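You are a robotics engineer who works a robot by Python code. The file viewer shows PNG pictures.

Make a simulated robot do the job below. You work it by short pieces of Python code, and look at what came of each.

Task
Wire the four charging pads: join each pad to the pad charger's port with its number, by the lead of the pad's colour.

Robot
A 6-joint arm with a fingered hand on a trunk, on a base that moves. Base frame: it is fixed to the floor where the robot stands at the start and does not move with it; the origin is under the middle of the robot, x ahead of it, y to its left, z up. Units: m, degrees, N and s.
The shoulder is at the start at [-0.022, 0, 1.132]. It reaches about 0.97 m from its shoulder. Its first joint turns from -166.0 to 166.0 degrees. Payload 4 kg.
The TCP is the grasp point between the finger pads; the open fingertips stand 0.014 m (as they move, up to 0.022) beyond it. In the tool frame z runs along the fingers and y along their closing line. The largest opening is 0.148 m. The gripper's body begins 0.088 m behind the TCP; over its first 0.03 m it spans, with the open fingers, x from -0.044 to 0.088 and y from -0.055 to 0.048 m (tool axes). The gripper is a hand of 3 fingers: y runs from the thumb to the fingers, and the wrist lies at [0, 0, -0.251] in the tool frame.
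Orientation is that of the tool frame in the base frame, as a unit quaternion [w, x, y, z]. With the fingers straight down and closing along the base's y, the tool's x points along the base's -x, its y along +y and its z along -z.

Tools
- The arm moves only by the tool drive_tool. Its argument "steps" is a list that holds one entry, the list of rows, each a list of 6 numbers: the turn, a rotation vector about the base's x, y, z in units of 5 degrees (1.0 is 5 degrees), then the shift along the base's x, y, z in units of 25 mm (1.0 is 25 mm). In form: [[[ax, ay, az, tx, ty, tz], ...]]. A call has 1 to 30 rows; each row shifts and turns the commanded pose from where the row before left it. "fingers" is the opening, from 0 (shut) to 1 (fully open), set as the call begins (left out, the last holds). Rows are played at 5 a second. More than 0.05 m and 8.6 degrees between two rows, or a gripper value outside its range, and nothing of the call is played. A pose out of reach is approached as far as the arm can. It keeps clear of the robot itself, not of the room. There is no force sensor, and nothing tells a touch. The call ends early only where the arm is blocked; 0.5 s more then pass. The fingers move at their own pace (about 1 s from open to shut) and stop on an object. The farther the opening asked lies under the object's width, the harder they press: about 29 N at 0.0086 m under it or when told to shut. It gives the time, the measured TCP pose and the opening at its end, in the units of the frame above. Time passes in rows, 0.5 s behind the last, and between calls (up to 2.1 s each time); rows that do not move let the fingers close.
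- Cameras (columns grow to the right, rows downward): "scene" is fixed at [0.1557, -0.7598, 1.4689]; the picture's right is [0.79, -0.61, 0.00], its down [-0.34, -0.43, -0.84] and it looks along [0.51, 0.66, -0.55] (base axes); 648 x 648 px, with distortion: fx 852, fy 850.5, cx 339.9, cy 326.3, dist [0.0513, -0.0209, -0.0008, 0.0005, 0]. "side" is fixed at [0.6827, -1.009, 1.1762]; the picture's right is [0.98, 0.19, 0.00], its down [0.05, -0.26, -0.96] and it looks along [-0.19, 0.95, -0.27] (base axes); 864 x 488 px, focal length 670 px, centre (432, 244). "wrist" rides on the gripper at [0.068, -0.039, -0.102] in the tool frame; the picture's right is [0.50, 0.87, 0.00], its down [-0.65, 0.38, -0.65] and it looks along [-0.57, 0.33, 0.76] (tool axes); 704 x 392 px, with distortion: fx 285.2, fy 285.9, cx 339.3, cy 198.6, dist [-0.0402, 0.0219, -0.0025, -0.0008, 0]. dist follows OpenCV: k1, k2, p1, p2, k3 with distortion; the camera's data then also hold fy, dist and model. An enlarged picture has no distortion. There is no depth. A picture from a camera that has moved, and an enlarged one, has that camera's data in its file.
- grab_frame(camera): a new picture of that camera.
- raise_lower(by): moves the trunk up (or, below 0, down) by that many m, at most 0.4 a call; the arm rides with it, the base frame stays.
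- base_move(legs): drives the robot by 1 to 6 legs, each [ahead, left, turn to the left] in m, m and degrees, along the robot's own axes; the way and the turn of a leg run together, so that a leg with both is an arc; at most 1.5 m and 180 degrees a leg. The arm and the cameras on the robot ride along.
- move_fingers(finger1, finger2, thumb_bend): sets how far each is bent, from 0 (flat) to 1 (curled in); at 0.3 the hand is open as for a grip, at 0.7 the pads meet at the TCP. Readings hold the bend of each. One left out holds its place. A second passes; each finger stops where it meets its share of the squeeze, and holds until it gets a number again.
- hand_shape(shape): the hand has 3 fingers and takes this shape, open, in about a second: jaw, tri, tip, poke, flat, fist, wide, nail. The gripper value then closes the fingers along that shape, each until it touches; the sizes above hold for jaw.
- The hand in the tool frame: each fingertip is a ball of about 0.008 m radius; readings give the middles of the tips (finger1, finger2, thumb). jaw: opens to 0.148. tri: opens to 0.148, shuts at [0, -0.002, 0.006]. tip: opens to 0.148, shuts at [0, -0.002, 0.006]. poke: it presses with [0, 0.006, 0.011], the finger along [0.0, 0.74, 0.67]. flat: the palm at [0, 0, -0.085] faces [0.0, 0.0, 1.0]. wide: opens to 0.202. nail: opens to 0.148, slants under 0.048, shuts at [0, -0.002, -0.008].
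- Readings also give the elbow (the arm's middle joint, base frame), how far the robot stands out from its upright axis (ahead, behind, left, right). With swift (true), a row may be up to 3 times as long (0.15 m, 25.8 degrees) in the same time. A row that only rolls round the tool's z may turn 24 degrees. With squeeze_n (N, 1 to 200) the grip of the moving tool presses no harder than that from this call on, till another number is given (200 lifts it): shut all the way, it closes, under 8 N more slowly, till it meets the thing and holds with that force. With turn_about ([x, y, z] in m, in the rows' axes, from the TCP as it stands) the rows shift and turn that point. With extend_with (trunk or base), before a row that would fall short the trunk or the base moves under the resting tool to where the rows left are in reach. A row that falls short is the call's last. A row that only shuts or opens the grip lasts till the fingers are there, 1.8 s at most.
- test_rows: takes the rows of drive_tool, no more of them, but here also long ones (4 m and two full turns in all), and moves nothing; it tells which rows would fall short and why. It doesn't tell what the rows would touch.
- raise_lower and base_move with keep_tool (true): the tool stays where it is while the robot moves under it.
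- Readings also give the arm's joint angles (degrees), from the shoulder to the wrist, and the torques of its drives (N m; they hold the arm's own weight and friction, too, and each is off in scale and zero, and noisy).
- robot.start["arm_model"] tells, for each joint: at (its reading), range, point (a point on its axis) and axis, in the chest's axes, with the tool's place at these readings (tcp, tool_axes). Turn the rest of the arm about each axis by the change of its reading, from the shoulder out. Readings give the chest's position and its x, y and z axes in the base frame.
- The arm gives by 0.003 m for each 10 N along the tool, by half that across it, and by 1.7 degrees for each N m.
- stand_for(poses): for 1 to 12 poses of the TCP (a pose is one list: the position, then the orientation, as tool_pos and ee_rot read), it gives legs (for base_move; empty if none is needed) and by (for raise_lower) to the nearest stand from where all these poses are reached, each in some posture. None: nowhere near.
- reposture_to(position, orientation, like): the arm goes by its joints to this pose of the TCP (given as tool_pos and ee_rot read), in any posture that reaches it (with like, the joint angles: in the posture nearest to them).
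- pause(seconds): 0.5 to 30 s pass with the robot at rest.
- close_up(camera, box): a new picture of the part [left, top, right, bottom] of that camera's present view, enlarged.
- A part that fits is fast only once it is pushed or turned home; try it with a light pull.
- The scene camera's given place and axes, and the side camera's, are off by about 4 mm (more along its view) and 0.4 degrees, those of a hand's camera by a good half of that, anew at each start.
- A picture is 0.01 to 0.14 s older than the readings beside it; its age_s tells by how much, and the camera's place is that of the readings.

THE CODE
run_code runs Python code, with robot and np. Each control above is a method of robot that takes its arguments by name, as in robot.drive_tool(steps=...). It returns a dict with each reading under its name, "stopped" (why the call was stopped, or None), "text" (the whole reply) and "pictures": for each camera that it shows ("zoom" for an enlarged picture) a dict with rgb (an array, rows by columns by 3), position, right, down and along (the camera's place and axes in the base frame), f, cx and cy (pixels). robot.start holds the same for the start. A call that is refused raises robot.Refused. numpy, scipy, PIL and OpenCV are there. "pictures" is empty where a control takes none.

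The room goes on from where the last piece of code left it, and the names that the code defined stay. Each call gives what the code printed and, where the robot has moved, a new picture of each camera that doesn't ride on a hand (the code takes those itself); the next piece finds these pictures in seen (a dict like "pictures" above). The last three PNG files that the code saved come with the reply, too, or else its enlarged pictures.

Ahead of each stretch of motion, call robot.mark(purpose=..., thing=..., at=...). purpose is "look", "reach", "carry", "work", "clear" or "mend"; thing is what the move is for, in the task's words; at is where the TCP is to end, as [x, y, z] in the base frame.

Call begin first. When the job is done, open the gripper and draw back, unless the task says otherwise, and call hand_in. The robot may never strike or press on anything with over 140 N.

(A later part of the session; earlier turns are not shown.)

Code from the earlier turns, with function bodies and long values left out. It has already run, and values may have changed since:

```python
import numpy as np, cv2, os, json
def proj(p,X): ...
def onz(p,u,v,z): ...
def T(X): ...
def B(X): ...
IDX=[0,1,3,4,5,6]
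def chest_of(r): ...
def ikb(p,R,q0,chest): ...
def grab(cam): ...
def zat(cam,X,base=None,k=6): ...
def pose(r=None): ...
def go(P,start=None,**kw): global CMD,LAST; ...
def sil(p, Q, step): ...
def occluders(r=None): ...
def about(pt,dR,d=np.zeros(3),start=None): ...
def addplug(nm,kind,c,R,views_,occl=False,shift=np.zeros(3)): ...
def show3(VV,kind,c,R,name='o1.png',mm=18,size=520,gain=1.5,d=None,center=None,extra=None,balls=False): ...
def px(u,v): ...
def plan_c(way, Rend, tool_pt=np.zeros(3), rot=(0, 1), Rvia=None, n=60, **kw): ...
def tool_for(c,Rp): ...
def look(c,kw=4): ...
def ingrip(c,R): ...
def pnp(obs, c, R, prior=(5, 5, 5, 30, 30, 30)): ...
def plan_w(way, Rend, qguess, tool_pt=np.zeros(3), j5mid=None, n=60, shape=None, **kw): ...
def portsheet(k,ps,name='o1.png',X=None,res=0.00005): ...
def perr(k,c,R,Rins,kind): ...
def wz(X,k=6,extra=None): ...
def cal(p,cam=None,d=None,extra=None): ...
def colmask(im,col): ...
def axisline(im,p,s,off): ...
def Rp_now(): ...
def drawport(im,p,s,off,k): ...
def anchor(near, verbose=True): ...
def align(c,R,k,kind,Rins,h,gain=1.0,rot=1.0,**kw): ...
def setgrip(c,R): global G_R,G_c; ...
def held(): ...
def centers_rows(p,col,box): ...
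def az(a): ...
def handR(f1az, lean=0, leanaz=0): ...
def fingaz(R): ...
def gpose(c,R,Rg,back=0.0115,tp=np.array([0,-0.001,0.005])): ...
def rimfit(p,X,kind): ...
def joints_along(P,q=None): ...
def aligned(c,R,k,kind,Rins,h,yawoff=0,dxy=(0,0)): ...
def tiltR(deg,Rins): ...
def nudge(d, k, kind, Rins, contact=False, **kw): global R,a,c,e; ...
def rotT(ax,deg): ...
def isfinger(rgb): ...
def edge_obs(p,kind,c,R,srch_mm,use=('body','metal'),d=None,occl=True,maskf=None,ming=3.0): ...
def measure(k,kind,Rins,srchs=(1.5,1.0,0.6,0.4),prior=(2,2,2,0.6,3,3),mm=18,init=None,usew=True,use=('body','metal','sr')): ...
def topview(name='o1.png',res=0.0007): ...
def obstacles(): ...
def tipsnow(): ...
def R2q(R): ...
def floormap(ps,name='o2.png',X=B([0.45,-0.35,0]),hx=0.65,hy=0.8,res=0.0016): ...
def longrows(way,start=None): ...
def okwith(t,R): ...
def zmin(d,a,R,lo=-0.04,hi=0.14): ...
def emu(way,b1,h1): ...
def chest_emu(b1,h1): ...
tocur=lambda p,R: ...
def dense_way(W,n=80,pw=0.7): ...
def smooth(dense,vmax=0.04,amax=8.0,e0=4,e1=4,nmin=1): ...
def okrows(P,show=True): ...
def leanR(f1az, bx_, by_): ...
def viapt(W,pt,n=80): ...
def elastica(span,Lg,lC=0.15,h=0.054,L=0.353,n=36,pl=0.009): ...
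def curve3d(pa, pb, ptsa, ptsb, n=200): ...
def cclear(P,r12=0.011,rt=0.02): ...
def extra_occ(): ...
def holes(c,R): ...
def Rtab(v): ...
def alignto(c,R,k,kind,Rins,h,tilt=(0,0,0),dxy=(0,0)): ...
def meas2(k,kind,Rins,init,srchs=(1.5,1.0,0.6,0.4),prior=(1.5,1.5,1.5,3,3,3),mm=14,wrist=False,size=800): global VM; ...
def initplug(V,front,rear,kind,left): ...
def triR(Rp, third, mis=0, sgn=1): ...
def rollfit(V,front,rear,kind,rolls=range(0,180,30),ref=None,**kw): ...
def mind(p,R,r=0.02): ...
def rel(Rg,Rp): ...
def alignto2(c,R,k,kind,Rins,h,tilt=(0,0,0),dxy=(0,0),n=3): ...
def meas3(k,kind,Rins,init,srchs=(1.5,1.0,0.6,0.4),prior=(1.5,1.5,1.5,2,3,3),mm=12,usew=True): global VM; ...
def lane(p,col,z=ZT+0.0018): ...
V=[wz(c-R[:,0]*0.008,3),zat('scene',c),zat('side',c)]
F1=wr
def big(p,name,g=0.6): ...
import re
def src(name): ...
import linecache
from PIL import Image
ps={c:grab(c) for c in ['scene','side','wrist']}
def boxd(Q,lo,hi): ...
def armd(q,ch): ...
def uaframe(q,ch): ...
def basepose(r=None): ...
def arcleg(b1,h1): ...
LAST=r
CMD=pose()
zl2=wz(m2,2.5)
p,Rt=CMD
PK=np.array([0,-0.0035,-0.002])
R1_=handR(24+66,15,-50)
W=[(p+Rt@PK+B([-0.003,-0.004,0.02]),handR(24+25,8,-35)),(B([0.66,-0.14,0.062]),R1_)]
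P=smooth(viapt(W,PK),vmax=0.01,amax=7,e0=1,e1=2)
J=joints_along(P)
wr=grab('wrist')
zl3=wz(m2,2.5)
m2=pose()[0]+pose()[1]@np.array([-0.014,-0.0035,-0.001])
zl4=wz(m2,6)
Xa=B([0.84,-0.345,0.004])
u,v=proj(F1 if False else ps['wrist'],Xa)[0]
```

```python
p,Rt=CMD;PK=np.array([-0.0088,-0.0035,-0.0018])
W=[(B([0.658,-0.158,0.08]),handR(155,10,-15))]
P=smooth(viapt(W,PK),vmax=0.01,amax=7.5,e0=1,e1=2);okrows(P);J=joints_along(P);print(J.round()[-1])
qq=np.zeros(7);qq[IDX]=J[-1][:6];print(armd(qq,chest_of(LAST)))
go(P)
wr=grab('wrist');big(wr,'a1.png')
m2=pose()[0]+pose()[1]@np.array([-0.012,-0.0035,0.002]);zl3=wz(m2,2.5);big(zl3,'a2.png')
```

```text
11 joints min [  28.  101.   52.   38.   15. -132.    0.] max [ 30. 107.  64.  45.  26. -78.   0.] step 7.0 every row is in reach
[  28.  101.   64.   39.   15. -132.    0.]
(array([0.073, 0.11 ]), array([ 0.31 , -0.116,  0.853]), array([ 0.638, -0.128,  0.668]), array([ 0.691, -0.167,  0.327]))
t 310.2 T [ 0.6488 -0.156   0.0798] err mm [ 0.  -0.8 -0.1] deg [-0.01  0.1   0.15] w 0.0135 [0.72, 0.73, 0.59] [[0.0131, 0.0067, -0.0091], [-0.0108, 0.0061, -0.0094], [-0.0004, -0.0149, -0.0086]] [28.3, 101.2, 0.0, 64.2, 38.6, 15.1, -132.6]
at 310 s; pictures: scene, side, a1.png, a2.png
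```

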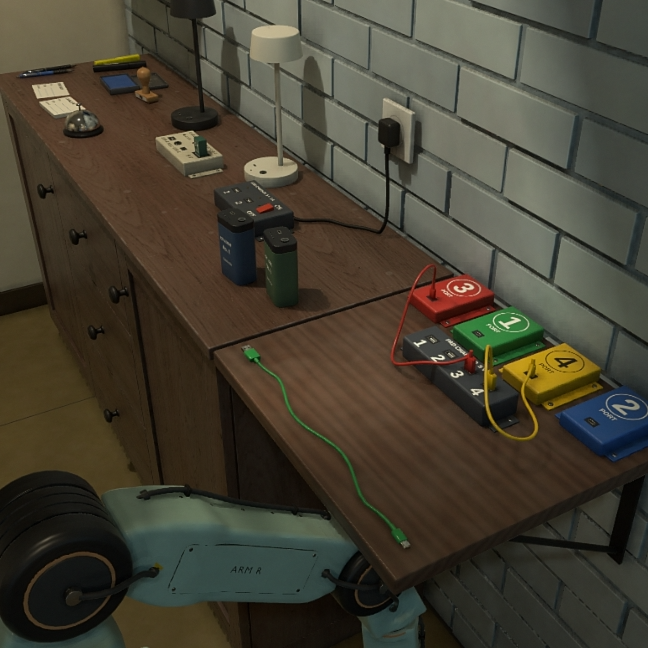

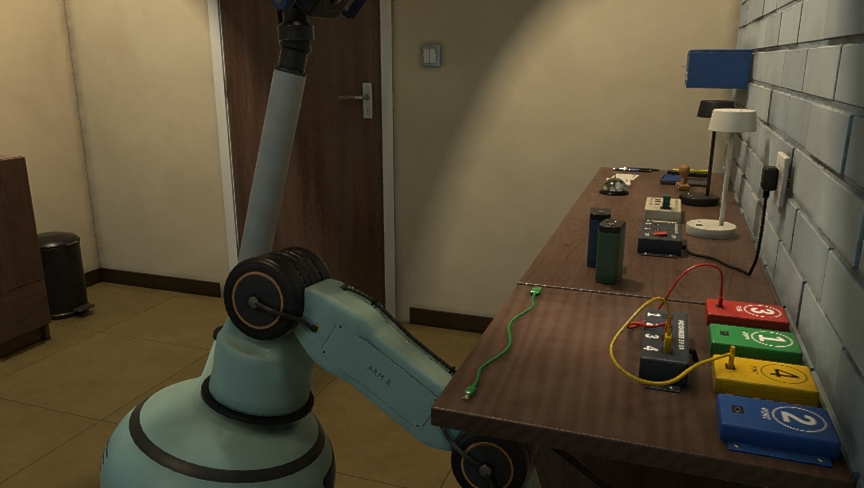

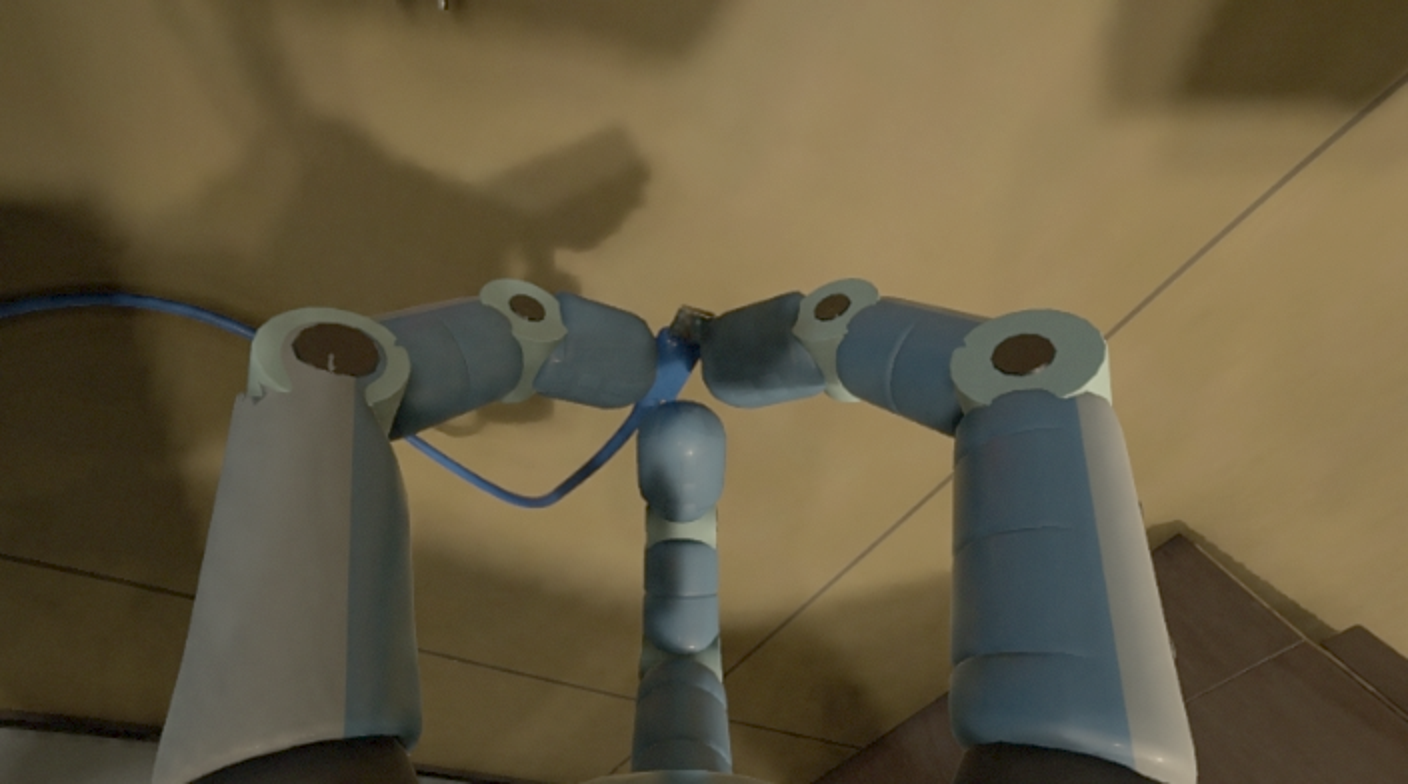

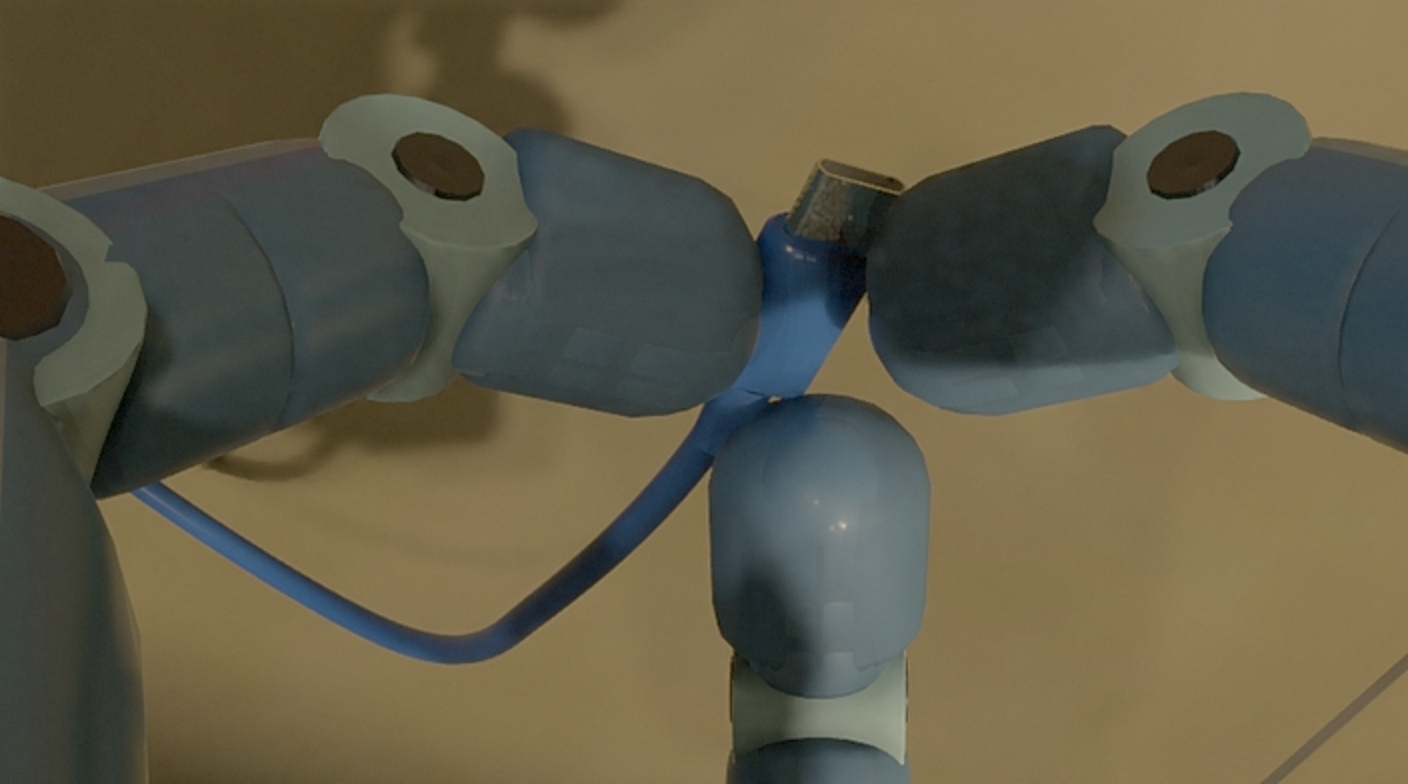

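```python
leg=arcleg(B([0.30,-0.025,0]),-42-8.25);print(leg)
r=robot.base_move(legs=[leg]);LAST=r;CMD=pose();b0,h0=basepose();print(T(b0),h0+8.25,T(CMD[0]),r['width'],r['stopped'],fingaz(CMD[1]))
wr=grab('wrist');G5=wr;big(wr,'a1.png')
print(proj(wr,B([0.69,-0.33,0.004]))*2)
```

```text
[-0.030393630614826476, 0.09062167678839023, -71.35]
[ 0.3022 -0.0199  0.    ] -42.25 [ 0.3626 -0.3478  0.0804] 0.0128 None [83, -36, -157]
[[993.3751 626.9764]]
at 314 s; pictures: scene, side, a1.png
```

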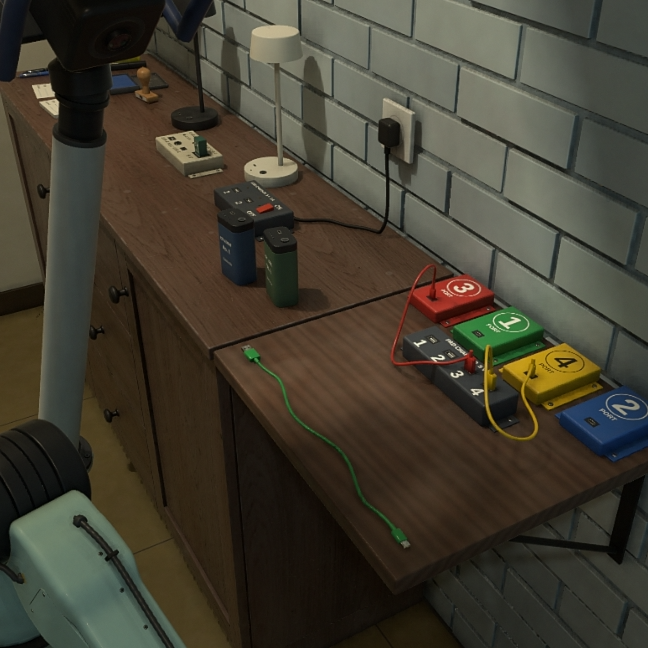

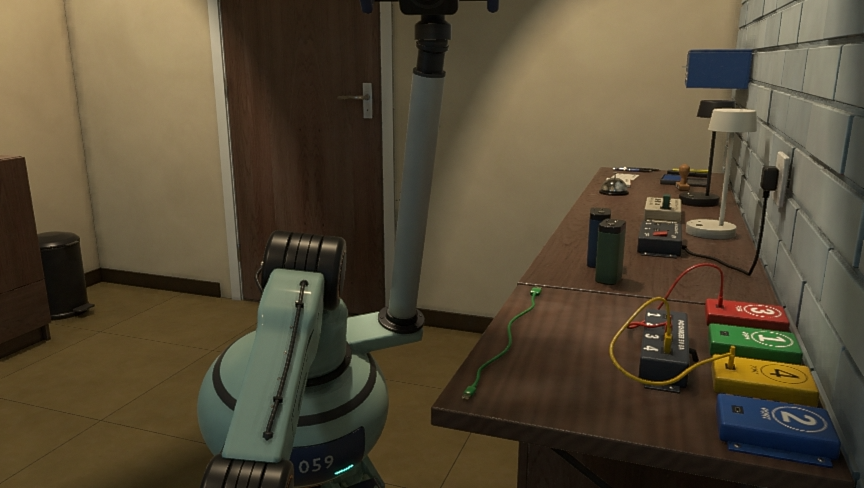

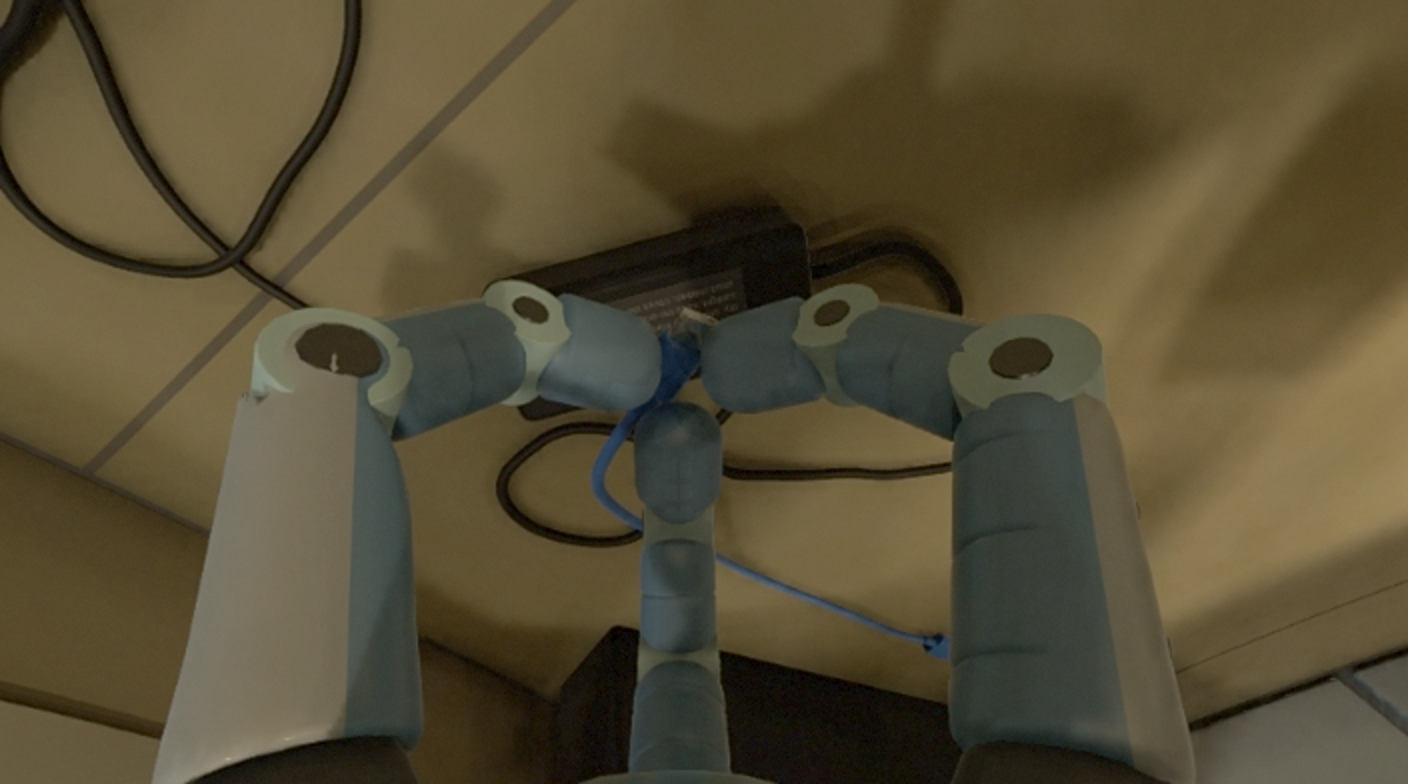

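```python
XA=onz(wr,925/2,643/2,0.004);print(T(XA),[T(onz(wr,u/2,v/2,0.002)).round(3) for u,v in ((720,557),(800,595),(880,627))])
zA=zat('wrist',XA,wr,k=6);big(zA,'a1.png',0.5)
m2=pose()[0]+pose()[1]@np.array([-0.014,-0.0035,-0.001]);zl4=wz(m2,4);big(zl4,'a2.png',0.5)
```

```text
[ 0.6693 -0.3698  0.004 ] [array([ 0.507, -0.418,  0.002]), array([ 0.566, -0.404,  0.002]), array([ 0.632, -0.384,  0.002])]
at 314 s; pictures: a1.png, a2.png
```

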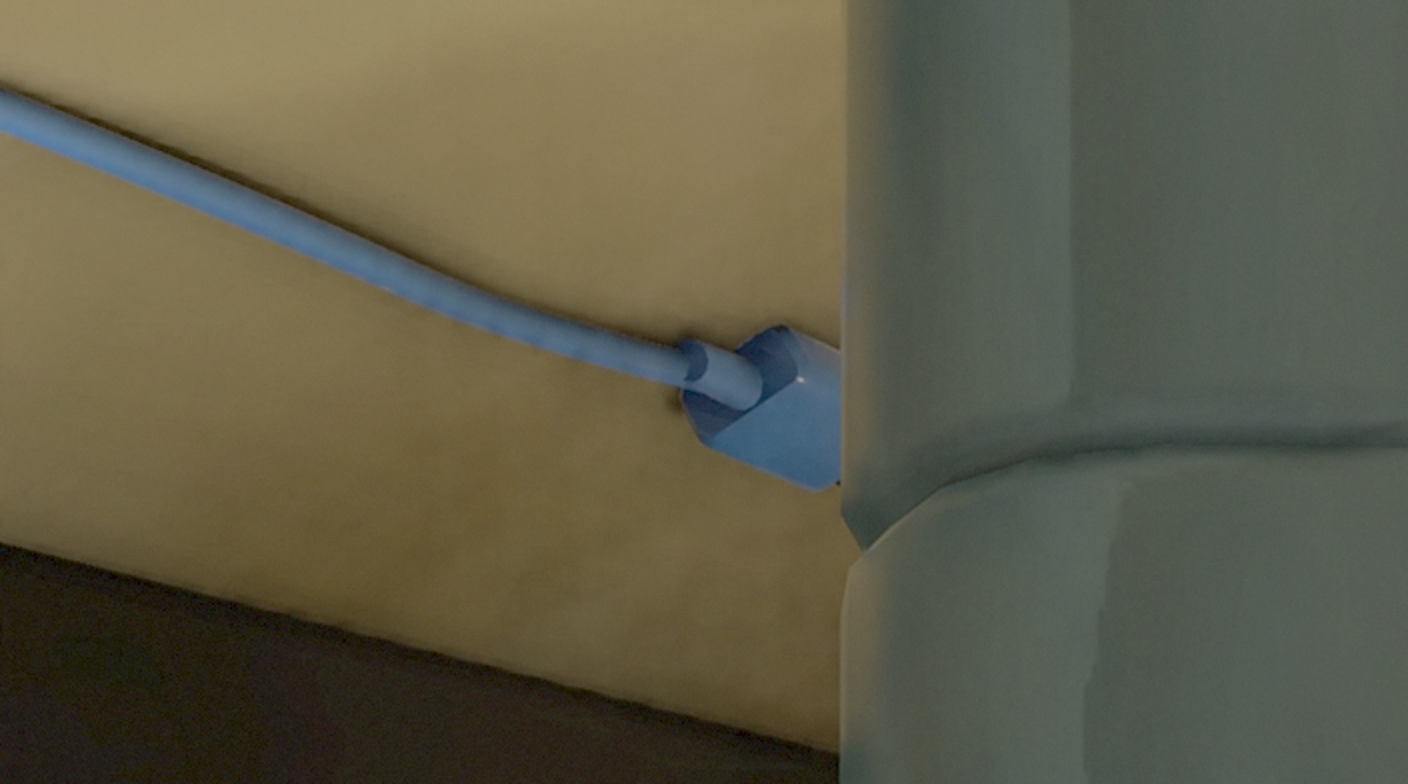

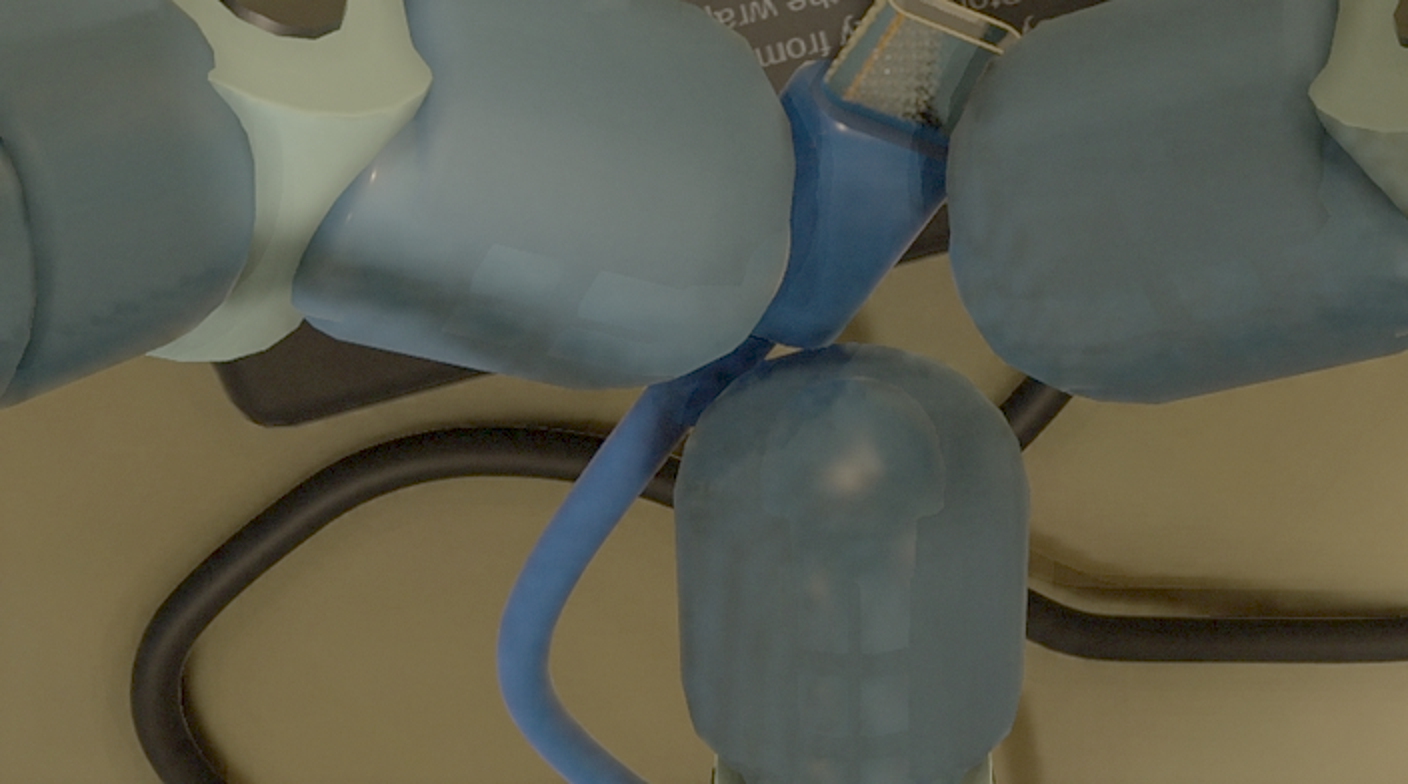

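```python
p,Rt=CMD
W=[(B([0.352,-0.352,0.078]),handR(123,13,-80))]
P=smooth(viapt(W,PK),vmax=0.01,amax=8,e0=1,e1=1);okrows(P);J=joints_along(P);print(J.round()[-1])
assert J[-1][5]>-170
robot.mark(purpose='mend',thing='blue lead: draw it across the adapter till the large plug hangs',at=list(map(float,B([0.11,-0.285,0.01]))))
go(P)
leg=arcleg(b0+az(165)*0.185,h0);print(leg)
r=robot.base_move(legs=[leg]);LAST=r;CMD=pose();b0,h0=basepose();print(T(b0),h0+8.25,T(CMD[0]),r['width'],r['stopped'],fingaz(CMD[1]))
wr=grab('wrist');G6=wr;big(wr,'a1.png')
zA=zat('wrist',B([0.44,-0.37,0.02]),wr,k=4);big(zA,'a2.png',0.5)
```

```text
6 joints min [  29.  101.   62.   28.   15. -163.    0.] max [  30.  102.   64.   38.   19. -136.    0.] step 6.0 every row is in reach
[  30.  102.   62.   28.   19. -163.    0.]
t 315.8 T [ 0.3462 -0.3459  0.0769] err mm [ 0.5 -1.2 -1.2] deg [-0.21 -0.03 -0.01] w 0.0124 [0.72, 0.72, 0.6] [[0.0126, 0.0069, -0.0089], [-0.0107, 0.0078, -0.0079], [-0.0003, -0.0147, -0.0083]] [29.7, 102.5, 0.0, 61.5, 28.0, 18.6, -162.9]
[-0.16439100871652249, -0.08477028211866472, 0.0]
[0.1253 0.0225 0.    ] -42.35 [ 0.167  -0.2982  0.0783] 0.013 None [123, 3, -118]
at 317 s; pictures: scene, side, a1.png, a2.png
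```

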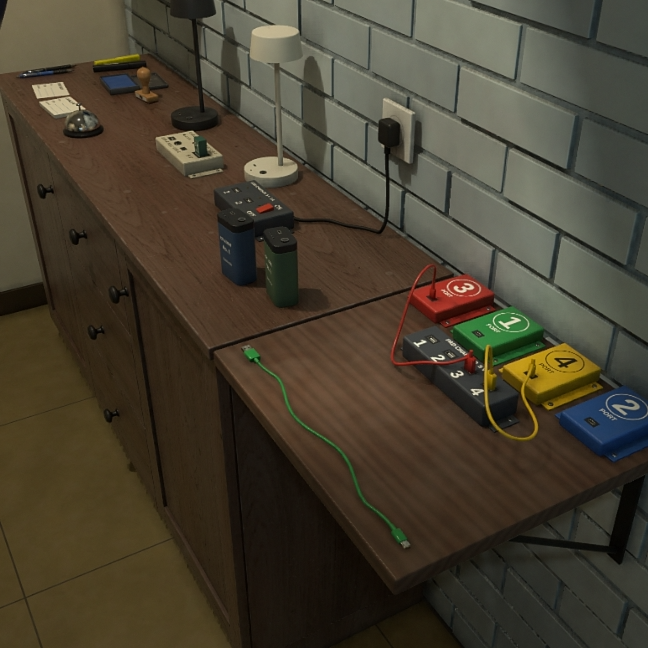

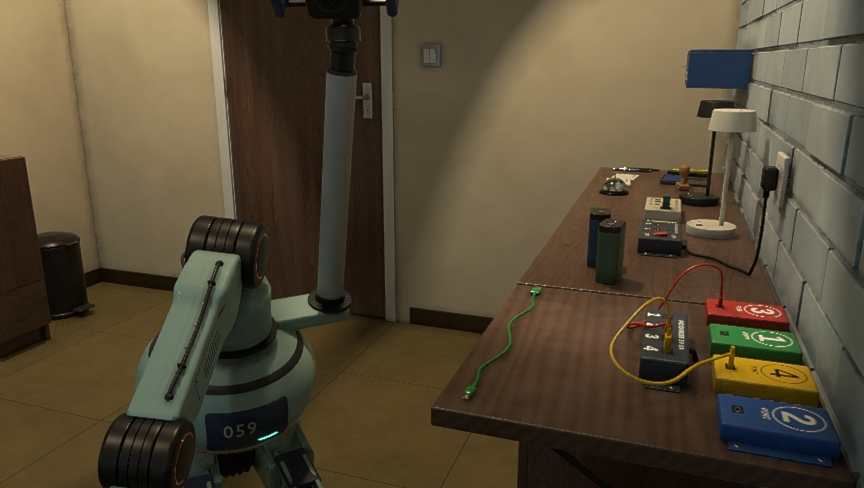

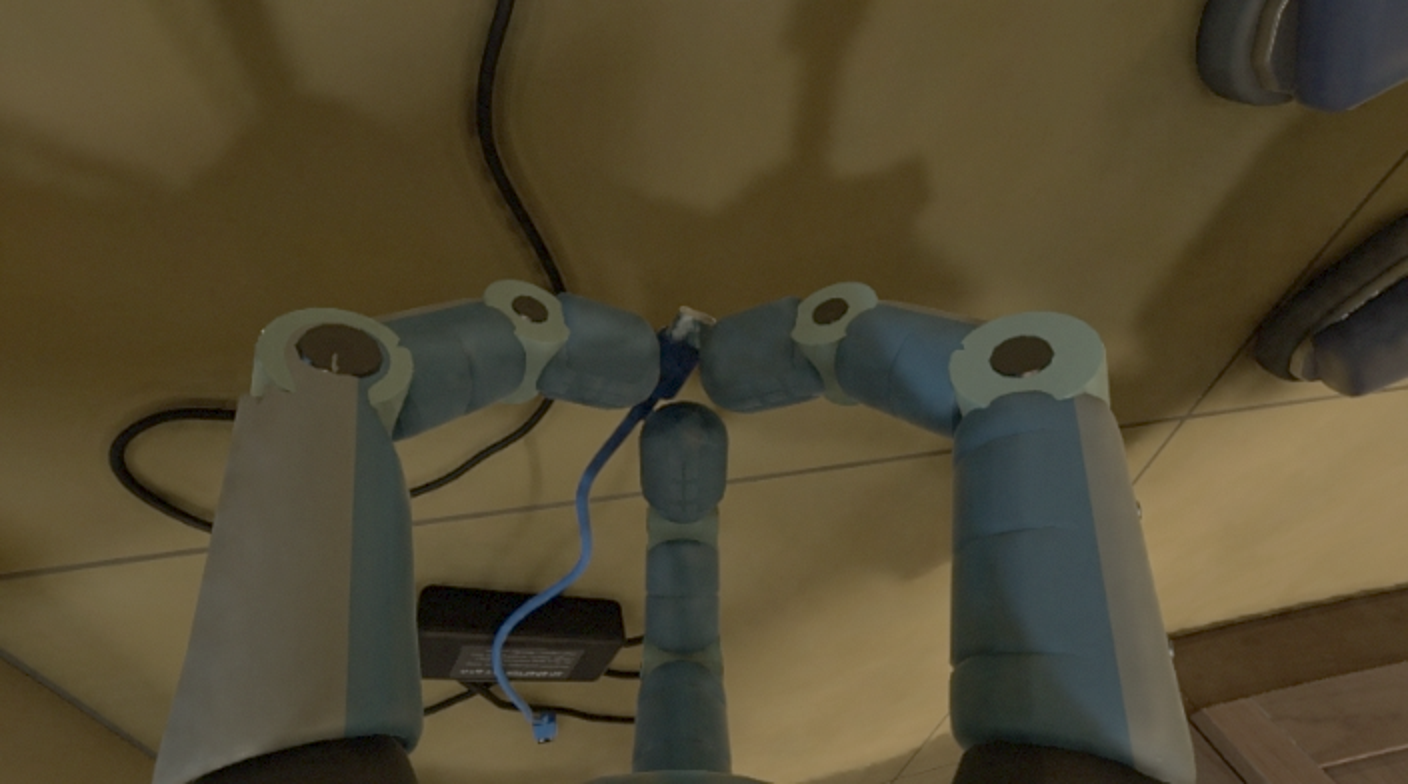

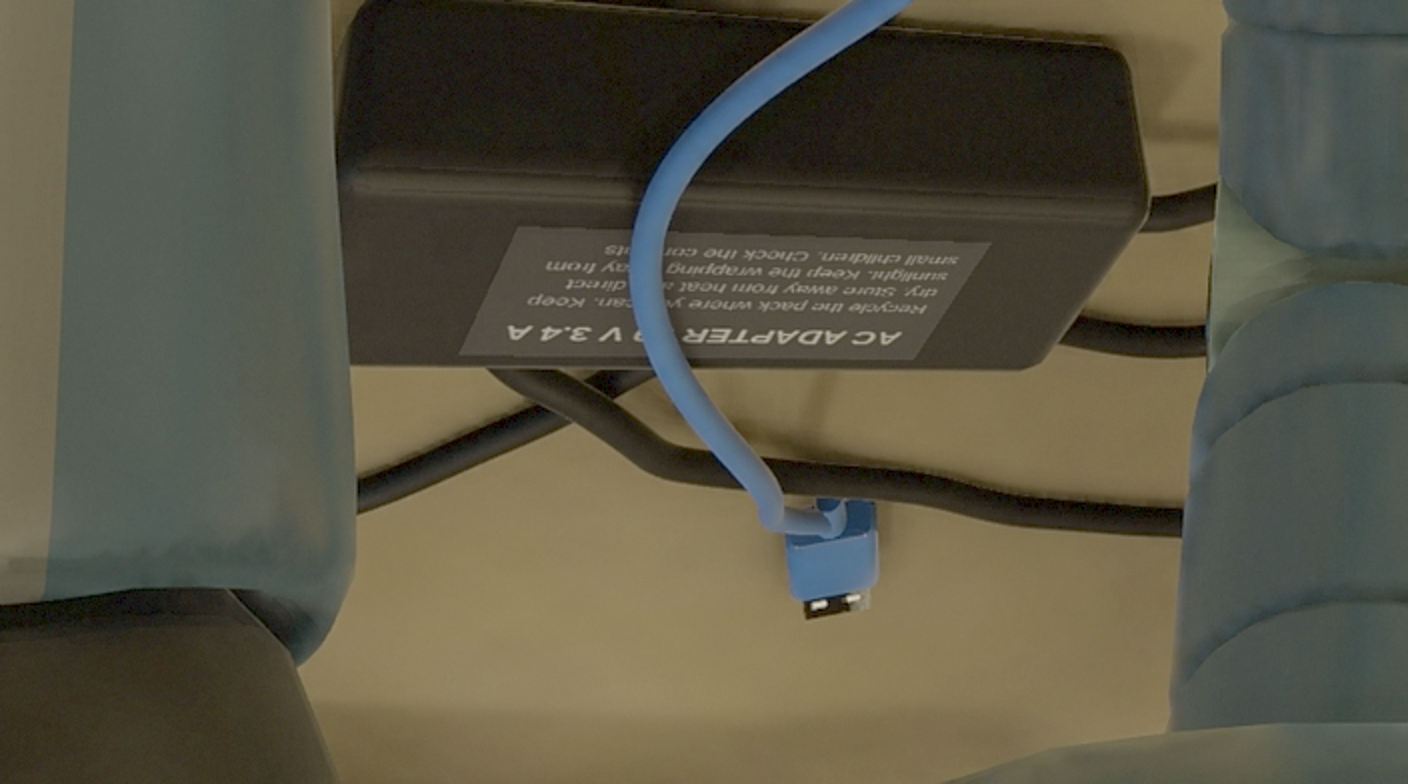

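```python
f=lambda u,v,z:T(onz(zA,u/2-0.5,v/2-0.5,z)).round(4)
print('pin',f(832,520,0.004),'edge crossing',f(675,368,0.031),f(655,205,0.031),'far edge',f(350,366,0.027),f(1030,368,0.027),'near top edge',f(345,185,0.027),f(1145,205,0.027))
print('plug front',f(835,594,0.0076),'tip',f(835,612,0.006))
print(T(pose()[0]+pose()[1]@PK))
```

```text
pin [ 0.5024 -0.3578  0.004 ] edge crossing [ 0.3851 -0.3669  0.031 ] [ 0.3455 -0.3636  0.031 ] far edge [ 0.3768 -0.4048  0.027 ] [ 0.4129 -0.3222  0.027 ] near top edge [ 0.3365 -0.3964  0.027 ] [ 0.374  -0.3052  0.027 ]
plug front [ 0.5235 -0.3595  0.0076] tip [ 0.5352 -0.3606  0.006 ]
[ 0.1733 -0.3055  0.0782]
at 317 s; pictures: none, as the robot has not moved
```

```python
W=[(B([0.102,-0.316,0.047]),handR(112,14,-108))]
P=smooth(viapt(W,PK),vmax=0.012,amax=5,e0=2,e1=3);okrows(P);J=joints_along(P);print(J.round()[-1]);assert J[:,5].min()>-170
for z in (0.03,0.022,0.015,0.01):
    p_,R_=P[-1];t=p_.copy();t[2]=z;print(z,robot.test_rows(steps=[longrows([P[-1],(t,R_)])])['text'][:40])
go(P)
wr=grab('wrist');G7=wr;big(wr,'a1.png')
zA2=zat('wrist',B([0.43,-0.37,0.02]),wr,k=6);big(zA2,'a2.png',0.5)
```

```text
9 joints min [  30.  103.   48.   28.   19. -169.    0.] max [  41.  112.   61.   35.   27. -163.    0.] step 2.0 every row is in reach
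[  41.  112.   48.   35.   27. -169.    0.]
0.03 every row is in reach
fingertips at the 
0.022 would fall short: row 2 (row 2: joint 2 
0.015 would fall short: row 2 (row 2: joint 2 
0.01 would fall short: row 2 (row 2: joint 2 
t 319.9 T [ 0.0987 -0.3075  0.0461] err mm [ 1.5  0.1 -0.7] deg [-0.03  0.2   0.01] w 0.0116 [0.72, 0.72, 0.6] [[0.0112, 0.0075, -0.008], [-0.0114, 0.0058, -0.0072], [-0.0005, -0.0145, -0.0088]] [40.5, 112.2, 0.0, 47.4, 34.5, 26.8, -168.4]
at 320 s; pictures: scene, side, a1.png, a2.png
```

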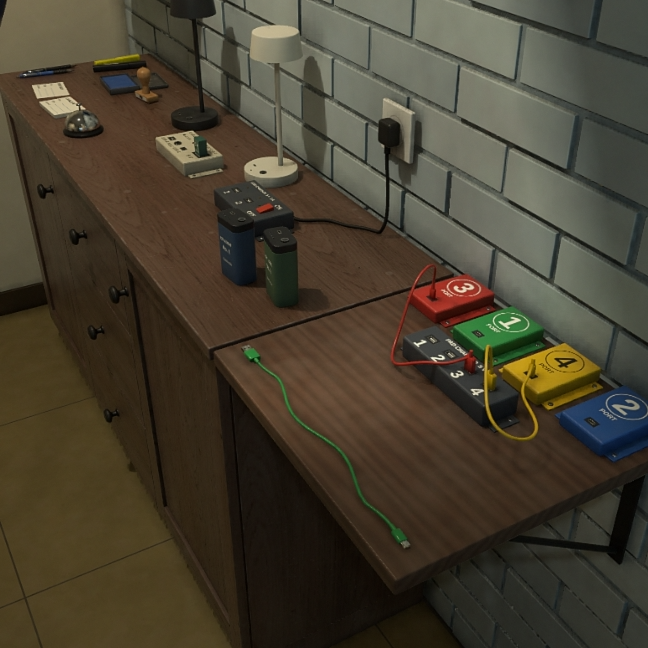

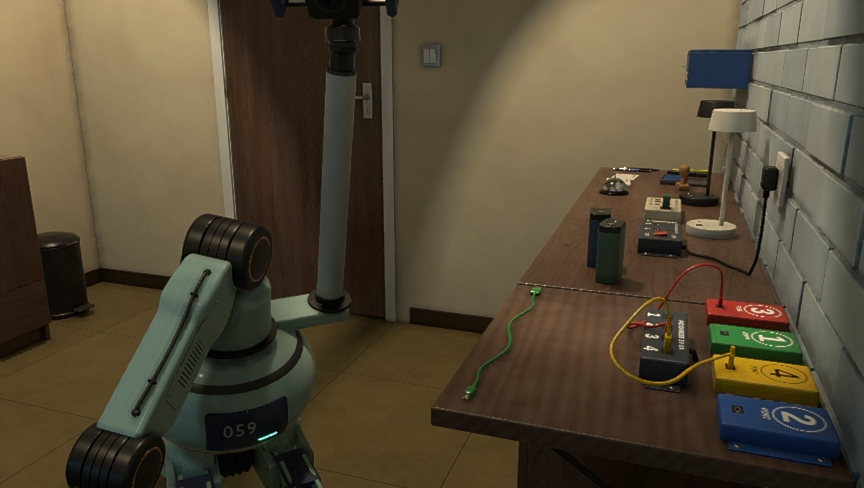

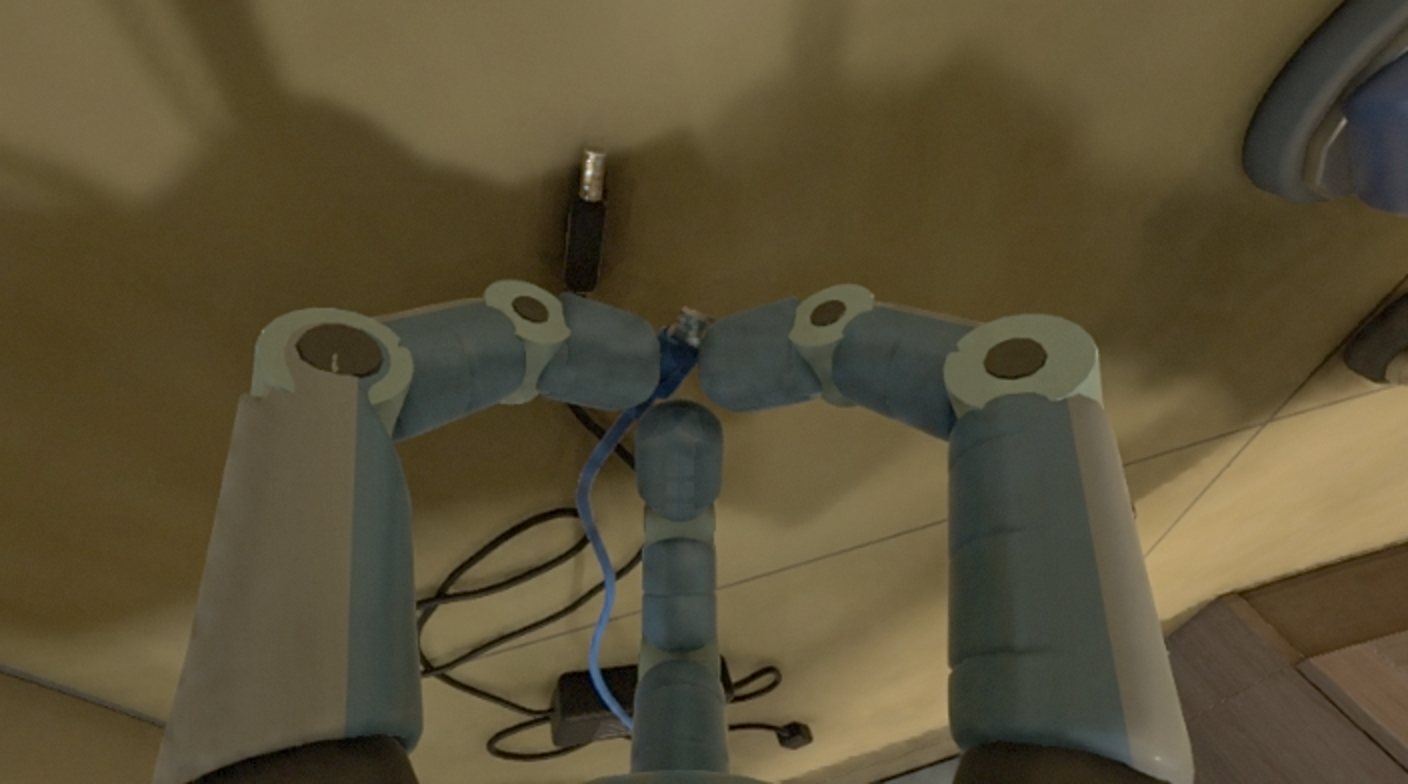

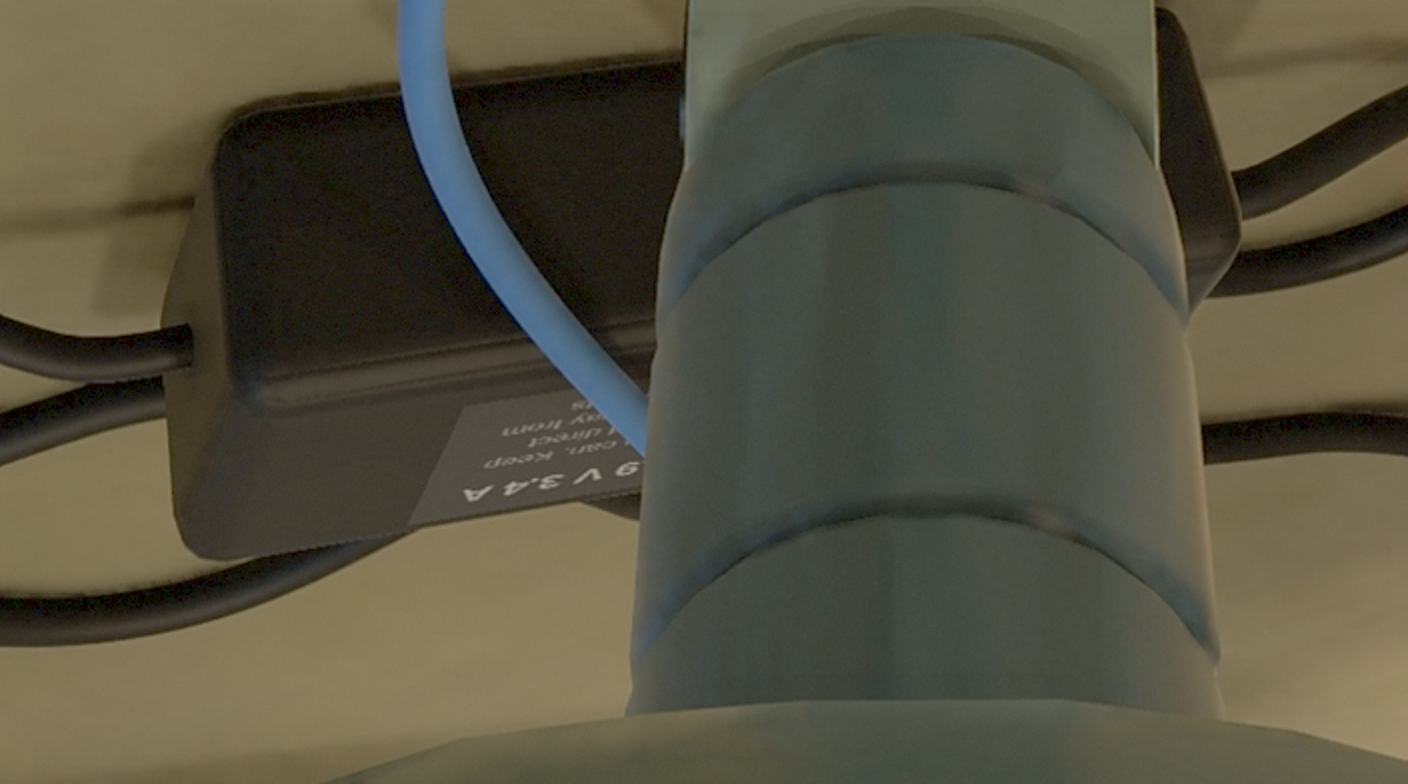

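```python
def viewfrom(pn,Rn_,X,pic=None):
    pic=pic or wr;p,R=pose();return proj(pic,p+(np.atleast_2d(X)-pn)@Rn_@R.T)*2
XAp=np.array([B([0.437,-0.36,0.03]),B([0.445,-0.36,0.005])])
print(proj(wr,XAp)*2)
for f1,ln,la in ((99,10,-130),(97,10,-140),(100,8,-150),(124,14,-100),(122,16,-110)):
  for z in (0.032,0.026,0.02):
    Rn_=handR(f1,ln,la);pn=B([0.098,-0.318,z])-Rn_@PK
    q_,e=ikb(pn,Rn_,LAST['joint angles'],chest_of(LAST))
    print(f1,ln,la,z,viewfrom(pn,Rn_,XAp).round().tolist(),q_[IDX].round(),robot.test_rows(steps=[longrows([(pn,Rn_)])])['text'][:40].split('\n')[0])
```

```text
[[661.6983 752.1178]
 [655.721  716.2037]]
99 10 -130 0.032 [[786.0, 741.0], [778.0, 705.0]] [  41.  114.   49.   51.   21. -173.] every row is in reach
99 10 -130 0.026 [[789.0, 752.0], [780.0, 714.0]] [  41.  115.   46.   49.   22. -170.] every row is in reach
99 10 -130 0.02 [[791.0, 762.0], [783.0, 723.0]] [  41.  117.   43.   47.   23. -168.] every row is in reach
97 10 -140 0.032 [[801.0, 726.0], [794.0, 690.0]] [  42.  114.   50.   58.   21. -178.] would fall short: row 1 (row 1: joint 6 
97 10 -140 0.026 [[804.0, 736.0], [796.0, 699.0]] [  42.  115.   47.   55.   22. -175.] every row is in reach
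97 10 -140 0.02 [[807.0, 746.0], [798.0, 708.0]] [  42.  117.   45.   53.   22. -173.] every row is in reach
100 8 -150 0.032 [[777.0, 732.0], [772.0, 696.0]] [  41.  113.   53.   68.   18. -191.] would fall short: row 1 (row 1: joint 6 
100 8 -150 0.026 [[779.0, 742.0], [774.0, 705.0]] [  41.  114.   51.   66.   18. -188.] would fall short: row 1 (row 1: joint 6 
100 8 -150 0.02 [[781.0, 753.0], [775.0, 714.0]] [  41.  116.   48.   63.   19. -185.] would fall short: row 1 (row 1: joint 6 
124 14 -100 0.032 [[559.0, 792.0], [557.0, 752.0]] [  40.  117.   38.   27.   30. -172.] every row is in reach
124 14 -100 0.026 [[560.0, 803.0], [557.0, 762.0]] [  40.  118.   36.   26.   31. -171.] every row is in reach
124 14 -100 0.02 [[561.0, 815.0], [558.0, 773.0]] [  40.  118.   37.   27.   30. -172.] would fall short: row 1 (row 1: joint 2 
122 16 -110 0.032 [[578.0, 763.0], [574.0, 725.0]] [  42.  118.   36.   30.   34. -174.] every row is in reach
122 16 -110 0.026 [[579.0, 773.0], [575.0, 735.0]] [  41.  118.   36.   30.   33. -174.] would fall short: row 1 (row 1: joint 2,
122 16 -110 0.02 [[581.0, 784.0], [576.0, 744.0]] [  41.  118.   37.   31.   32. -175.] would fall short: row 1 (row 1: joint 2,
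at 320 s; pictures: scene, side
```

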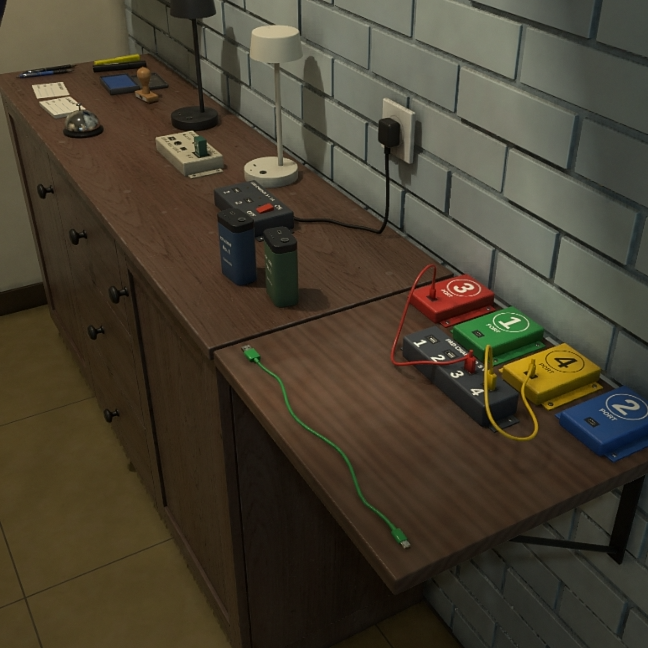

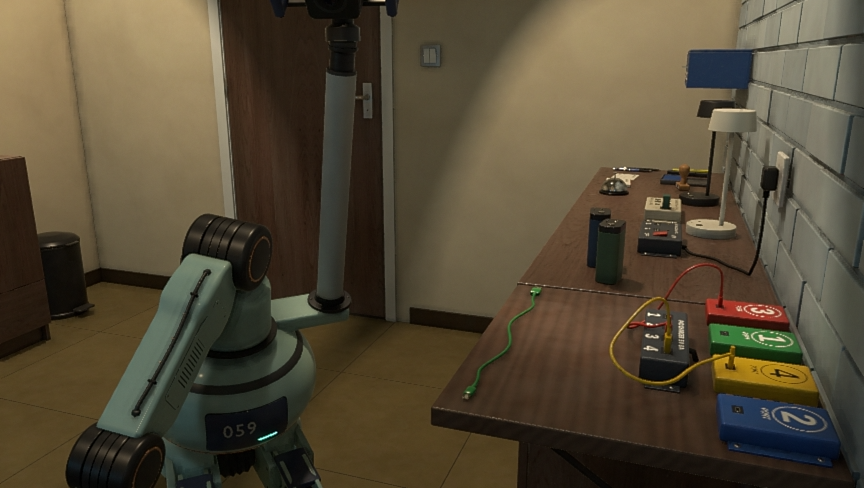

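```python
W=[(B([0.099,-0.318,0.0215]),handR(99,10,-127))]
P=smooth(viapt(W,PK),vmax=0.008,amax=4.5,e0=1,e1=2);okrows(P);J=joints_along(P);print(J.round()[-1]);assert J[:,5].min()>-171.5
go(P)
wr=grab('wrist');G7=wr;big(wr,'a1.png')
zA2=zat('wrist',B([0.43,-0.36,0.02]),wr,k=6);big(zA2,'a2.png',0.5)
```

```text
5 joints min [  41.  113.   44.   36.   23. -168.    0.] max [  41.  117.   47.   45.   26. -166.    0.] step 3.0 every row is in reach
[  41.  117.   44.   45.   23. -166.    0.]
t 321.5 T [ 0.0983 -0.3078  0.0196] err mm [ 2.   1.  -1.1] deg [-0.12 -0.01 -0.06] w 0.0125 [0.73, 0.72, 0.6] [[0.0117, 0.0054, -0.0094], [-0.0125, 0.0061, -0.009], [0.0002, -0.0148, -0.0085]] [40.6, 116.7, 0.0, 43.6, 46.1, 22.7, -166.5]
at 321 s; pictures: scene, side, a1.png, a2.png
```

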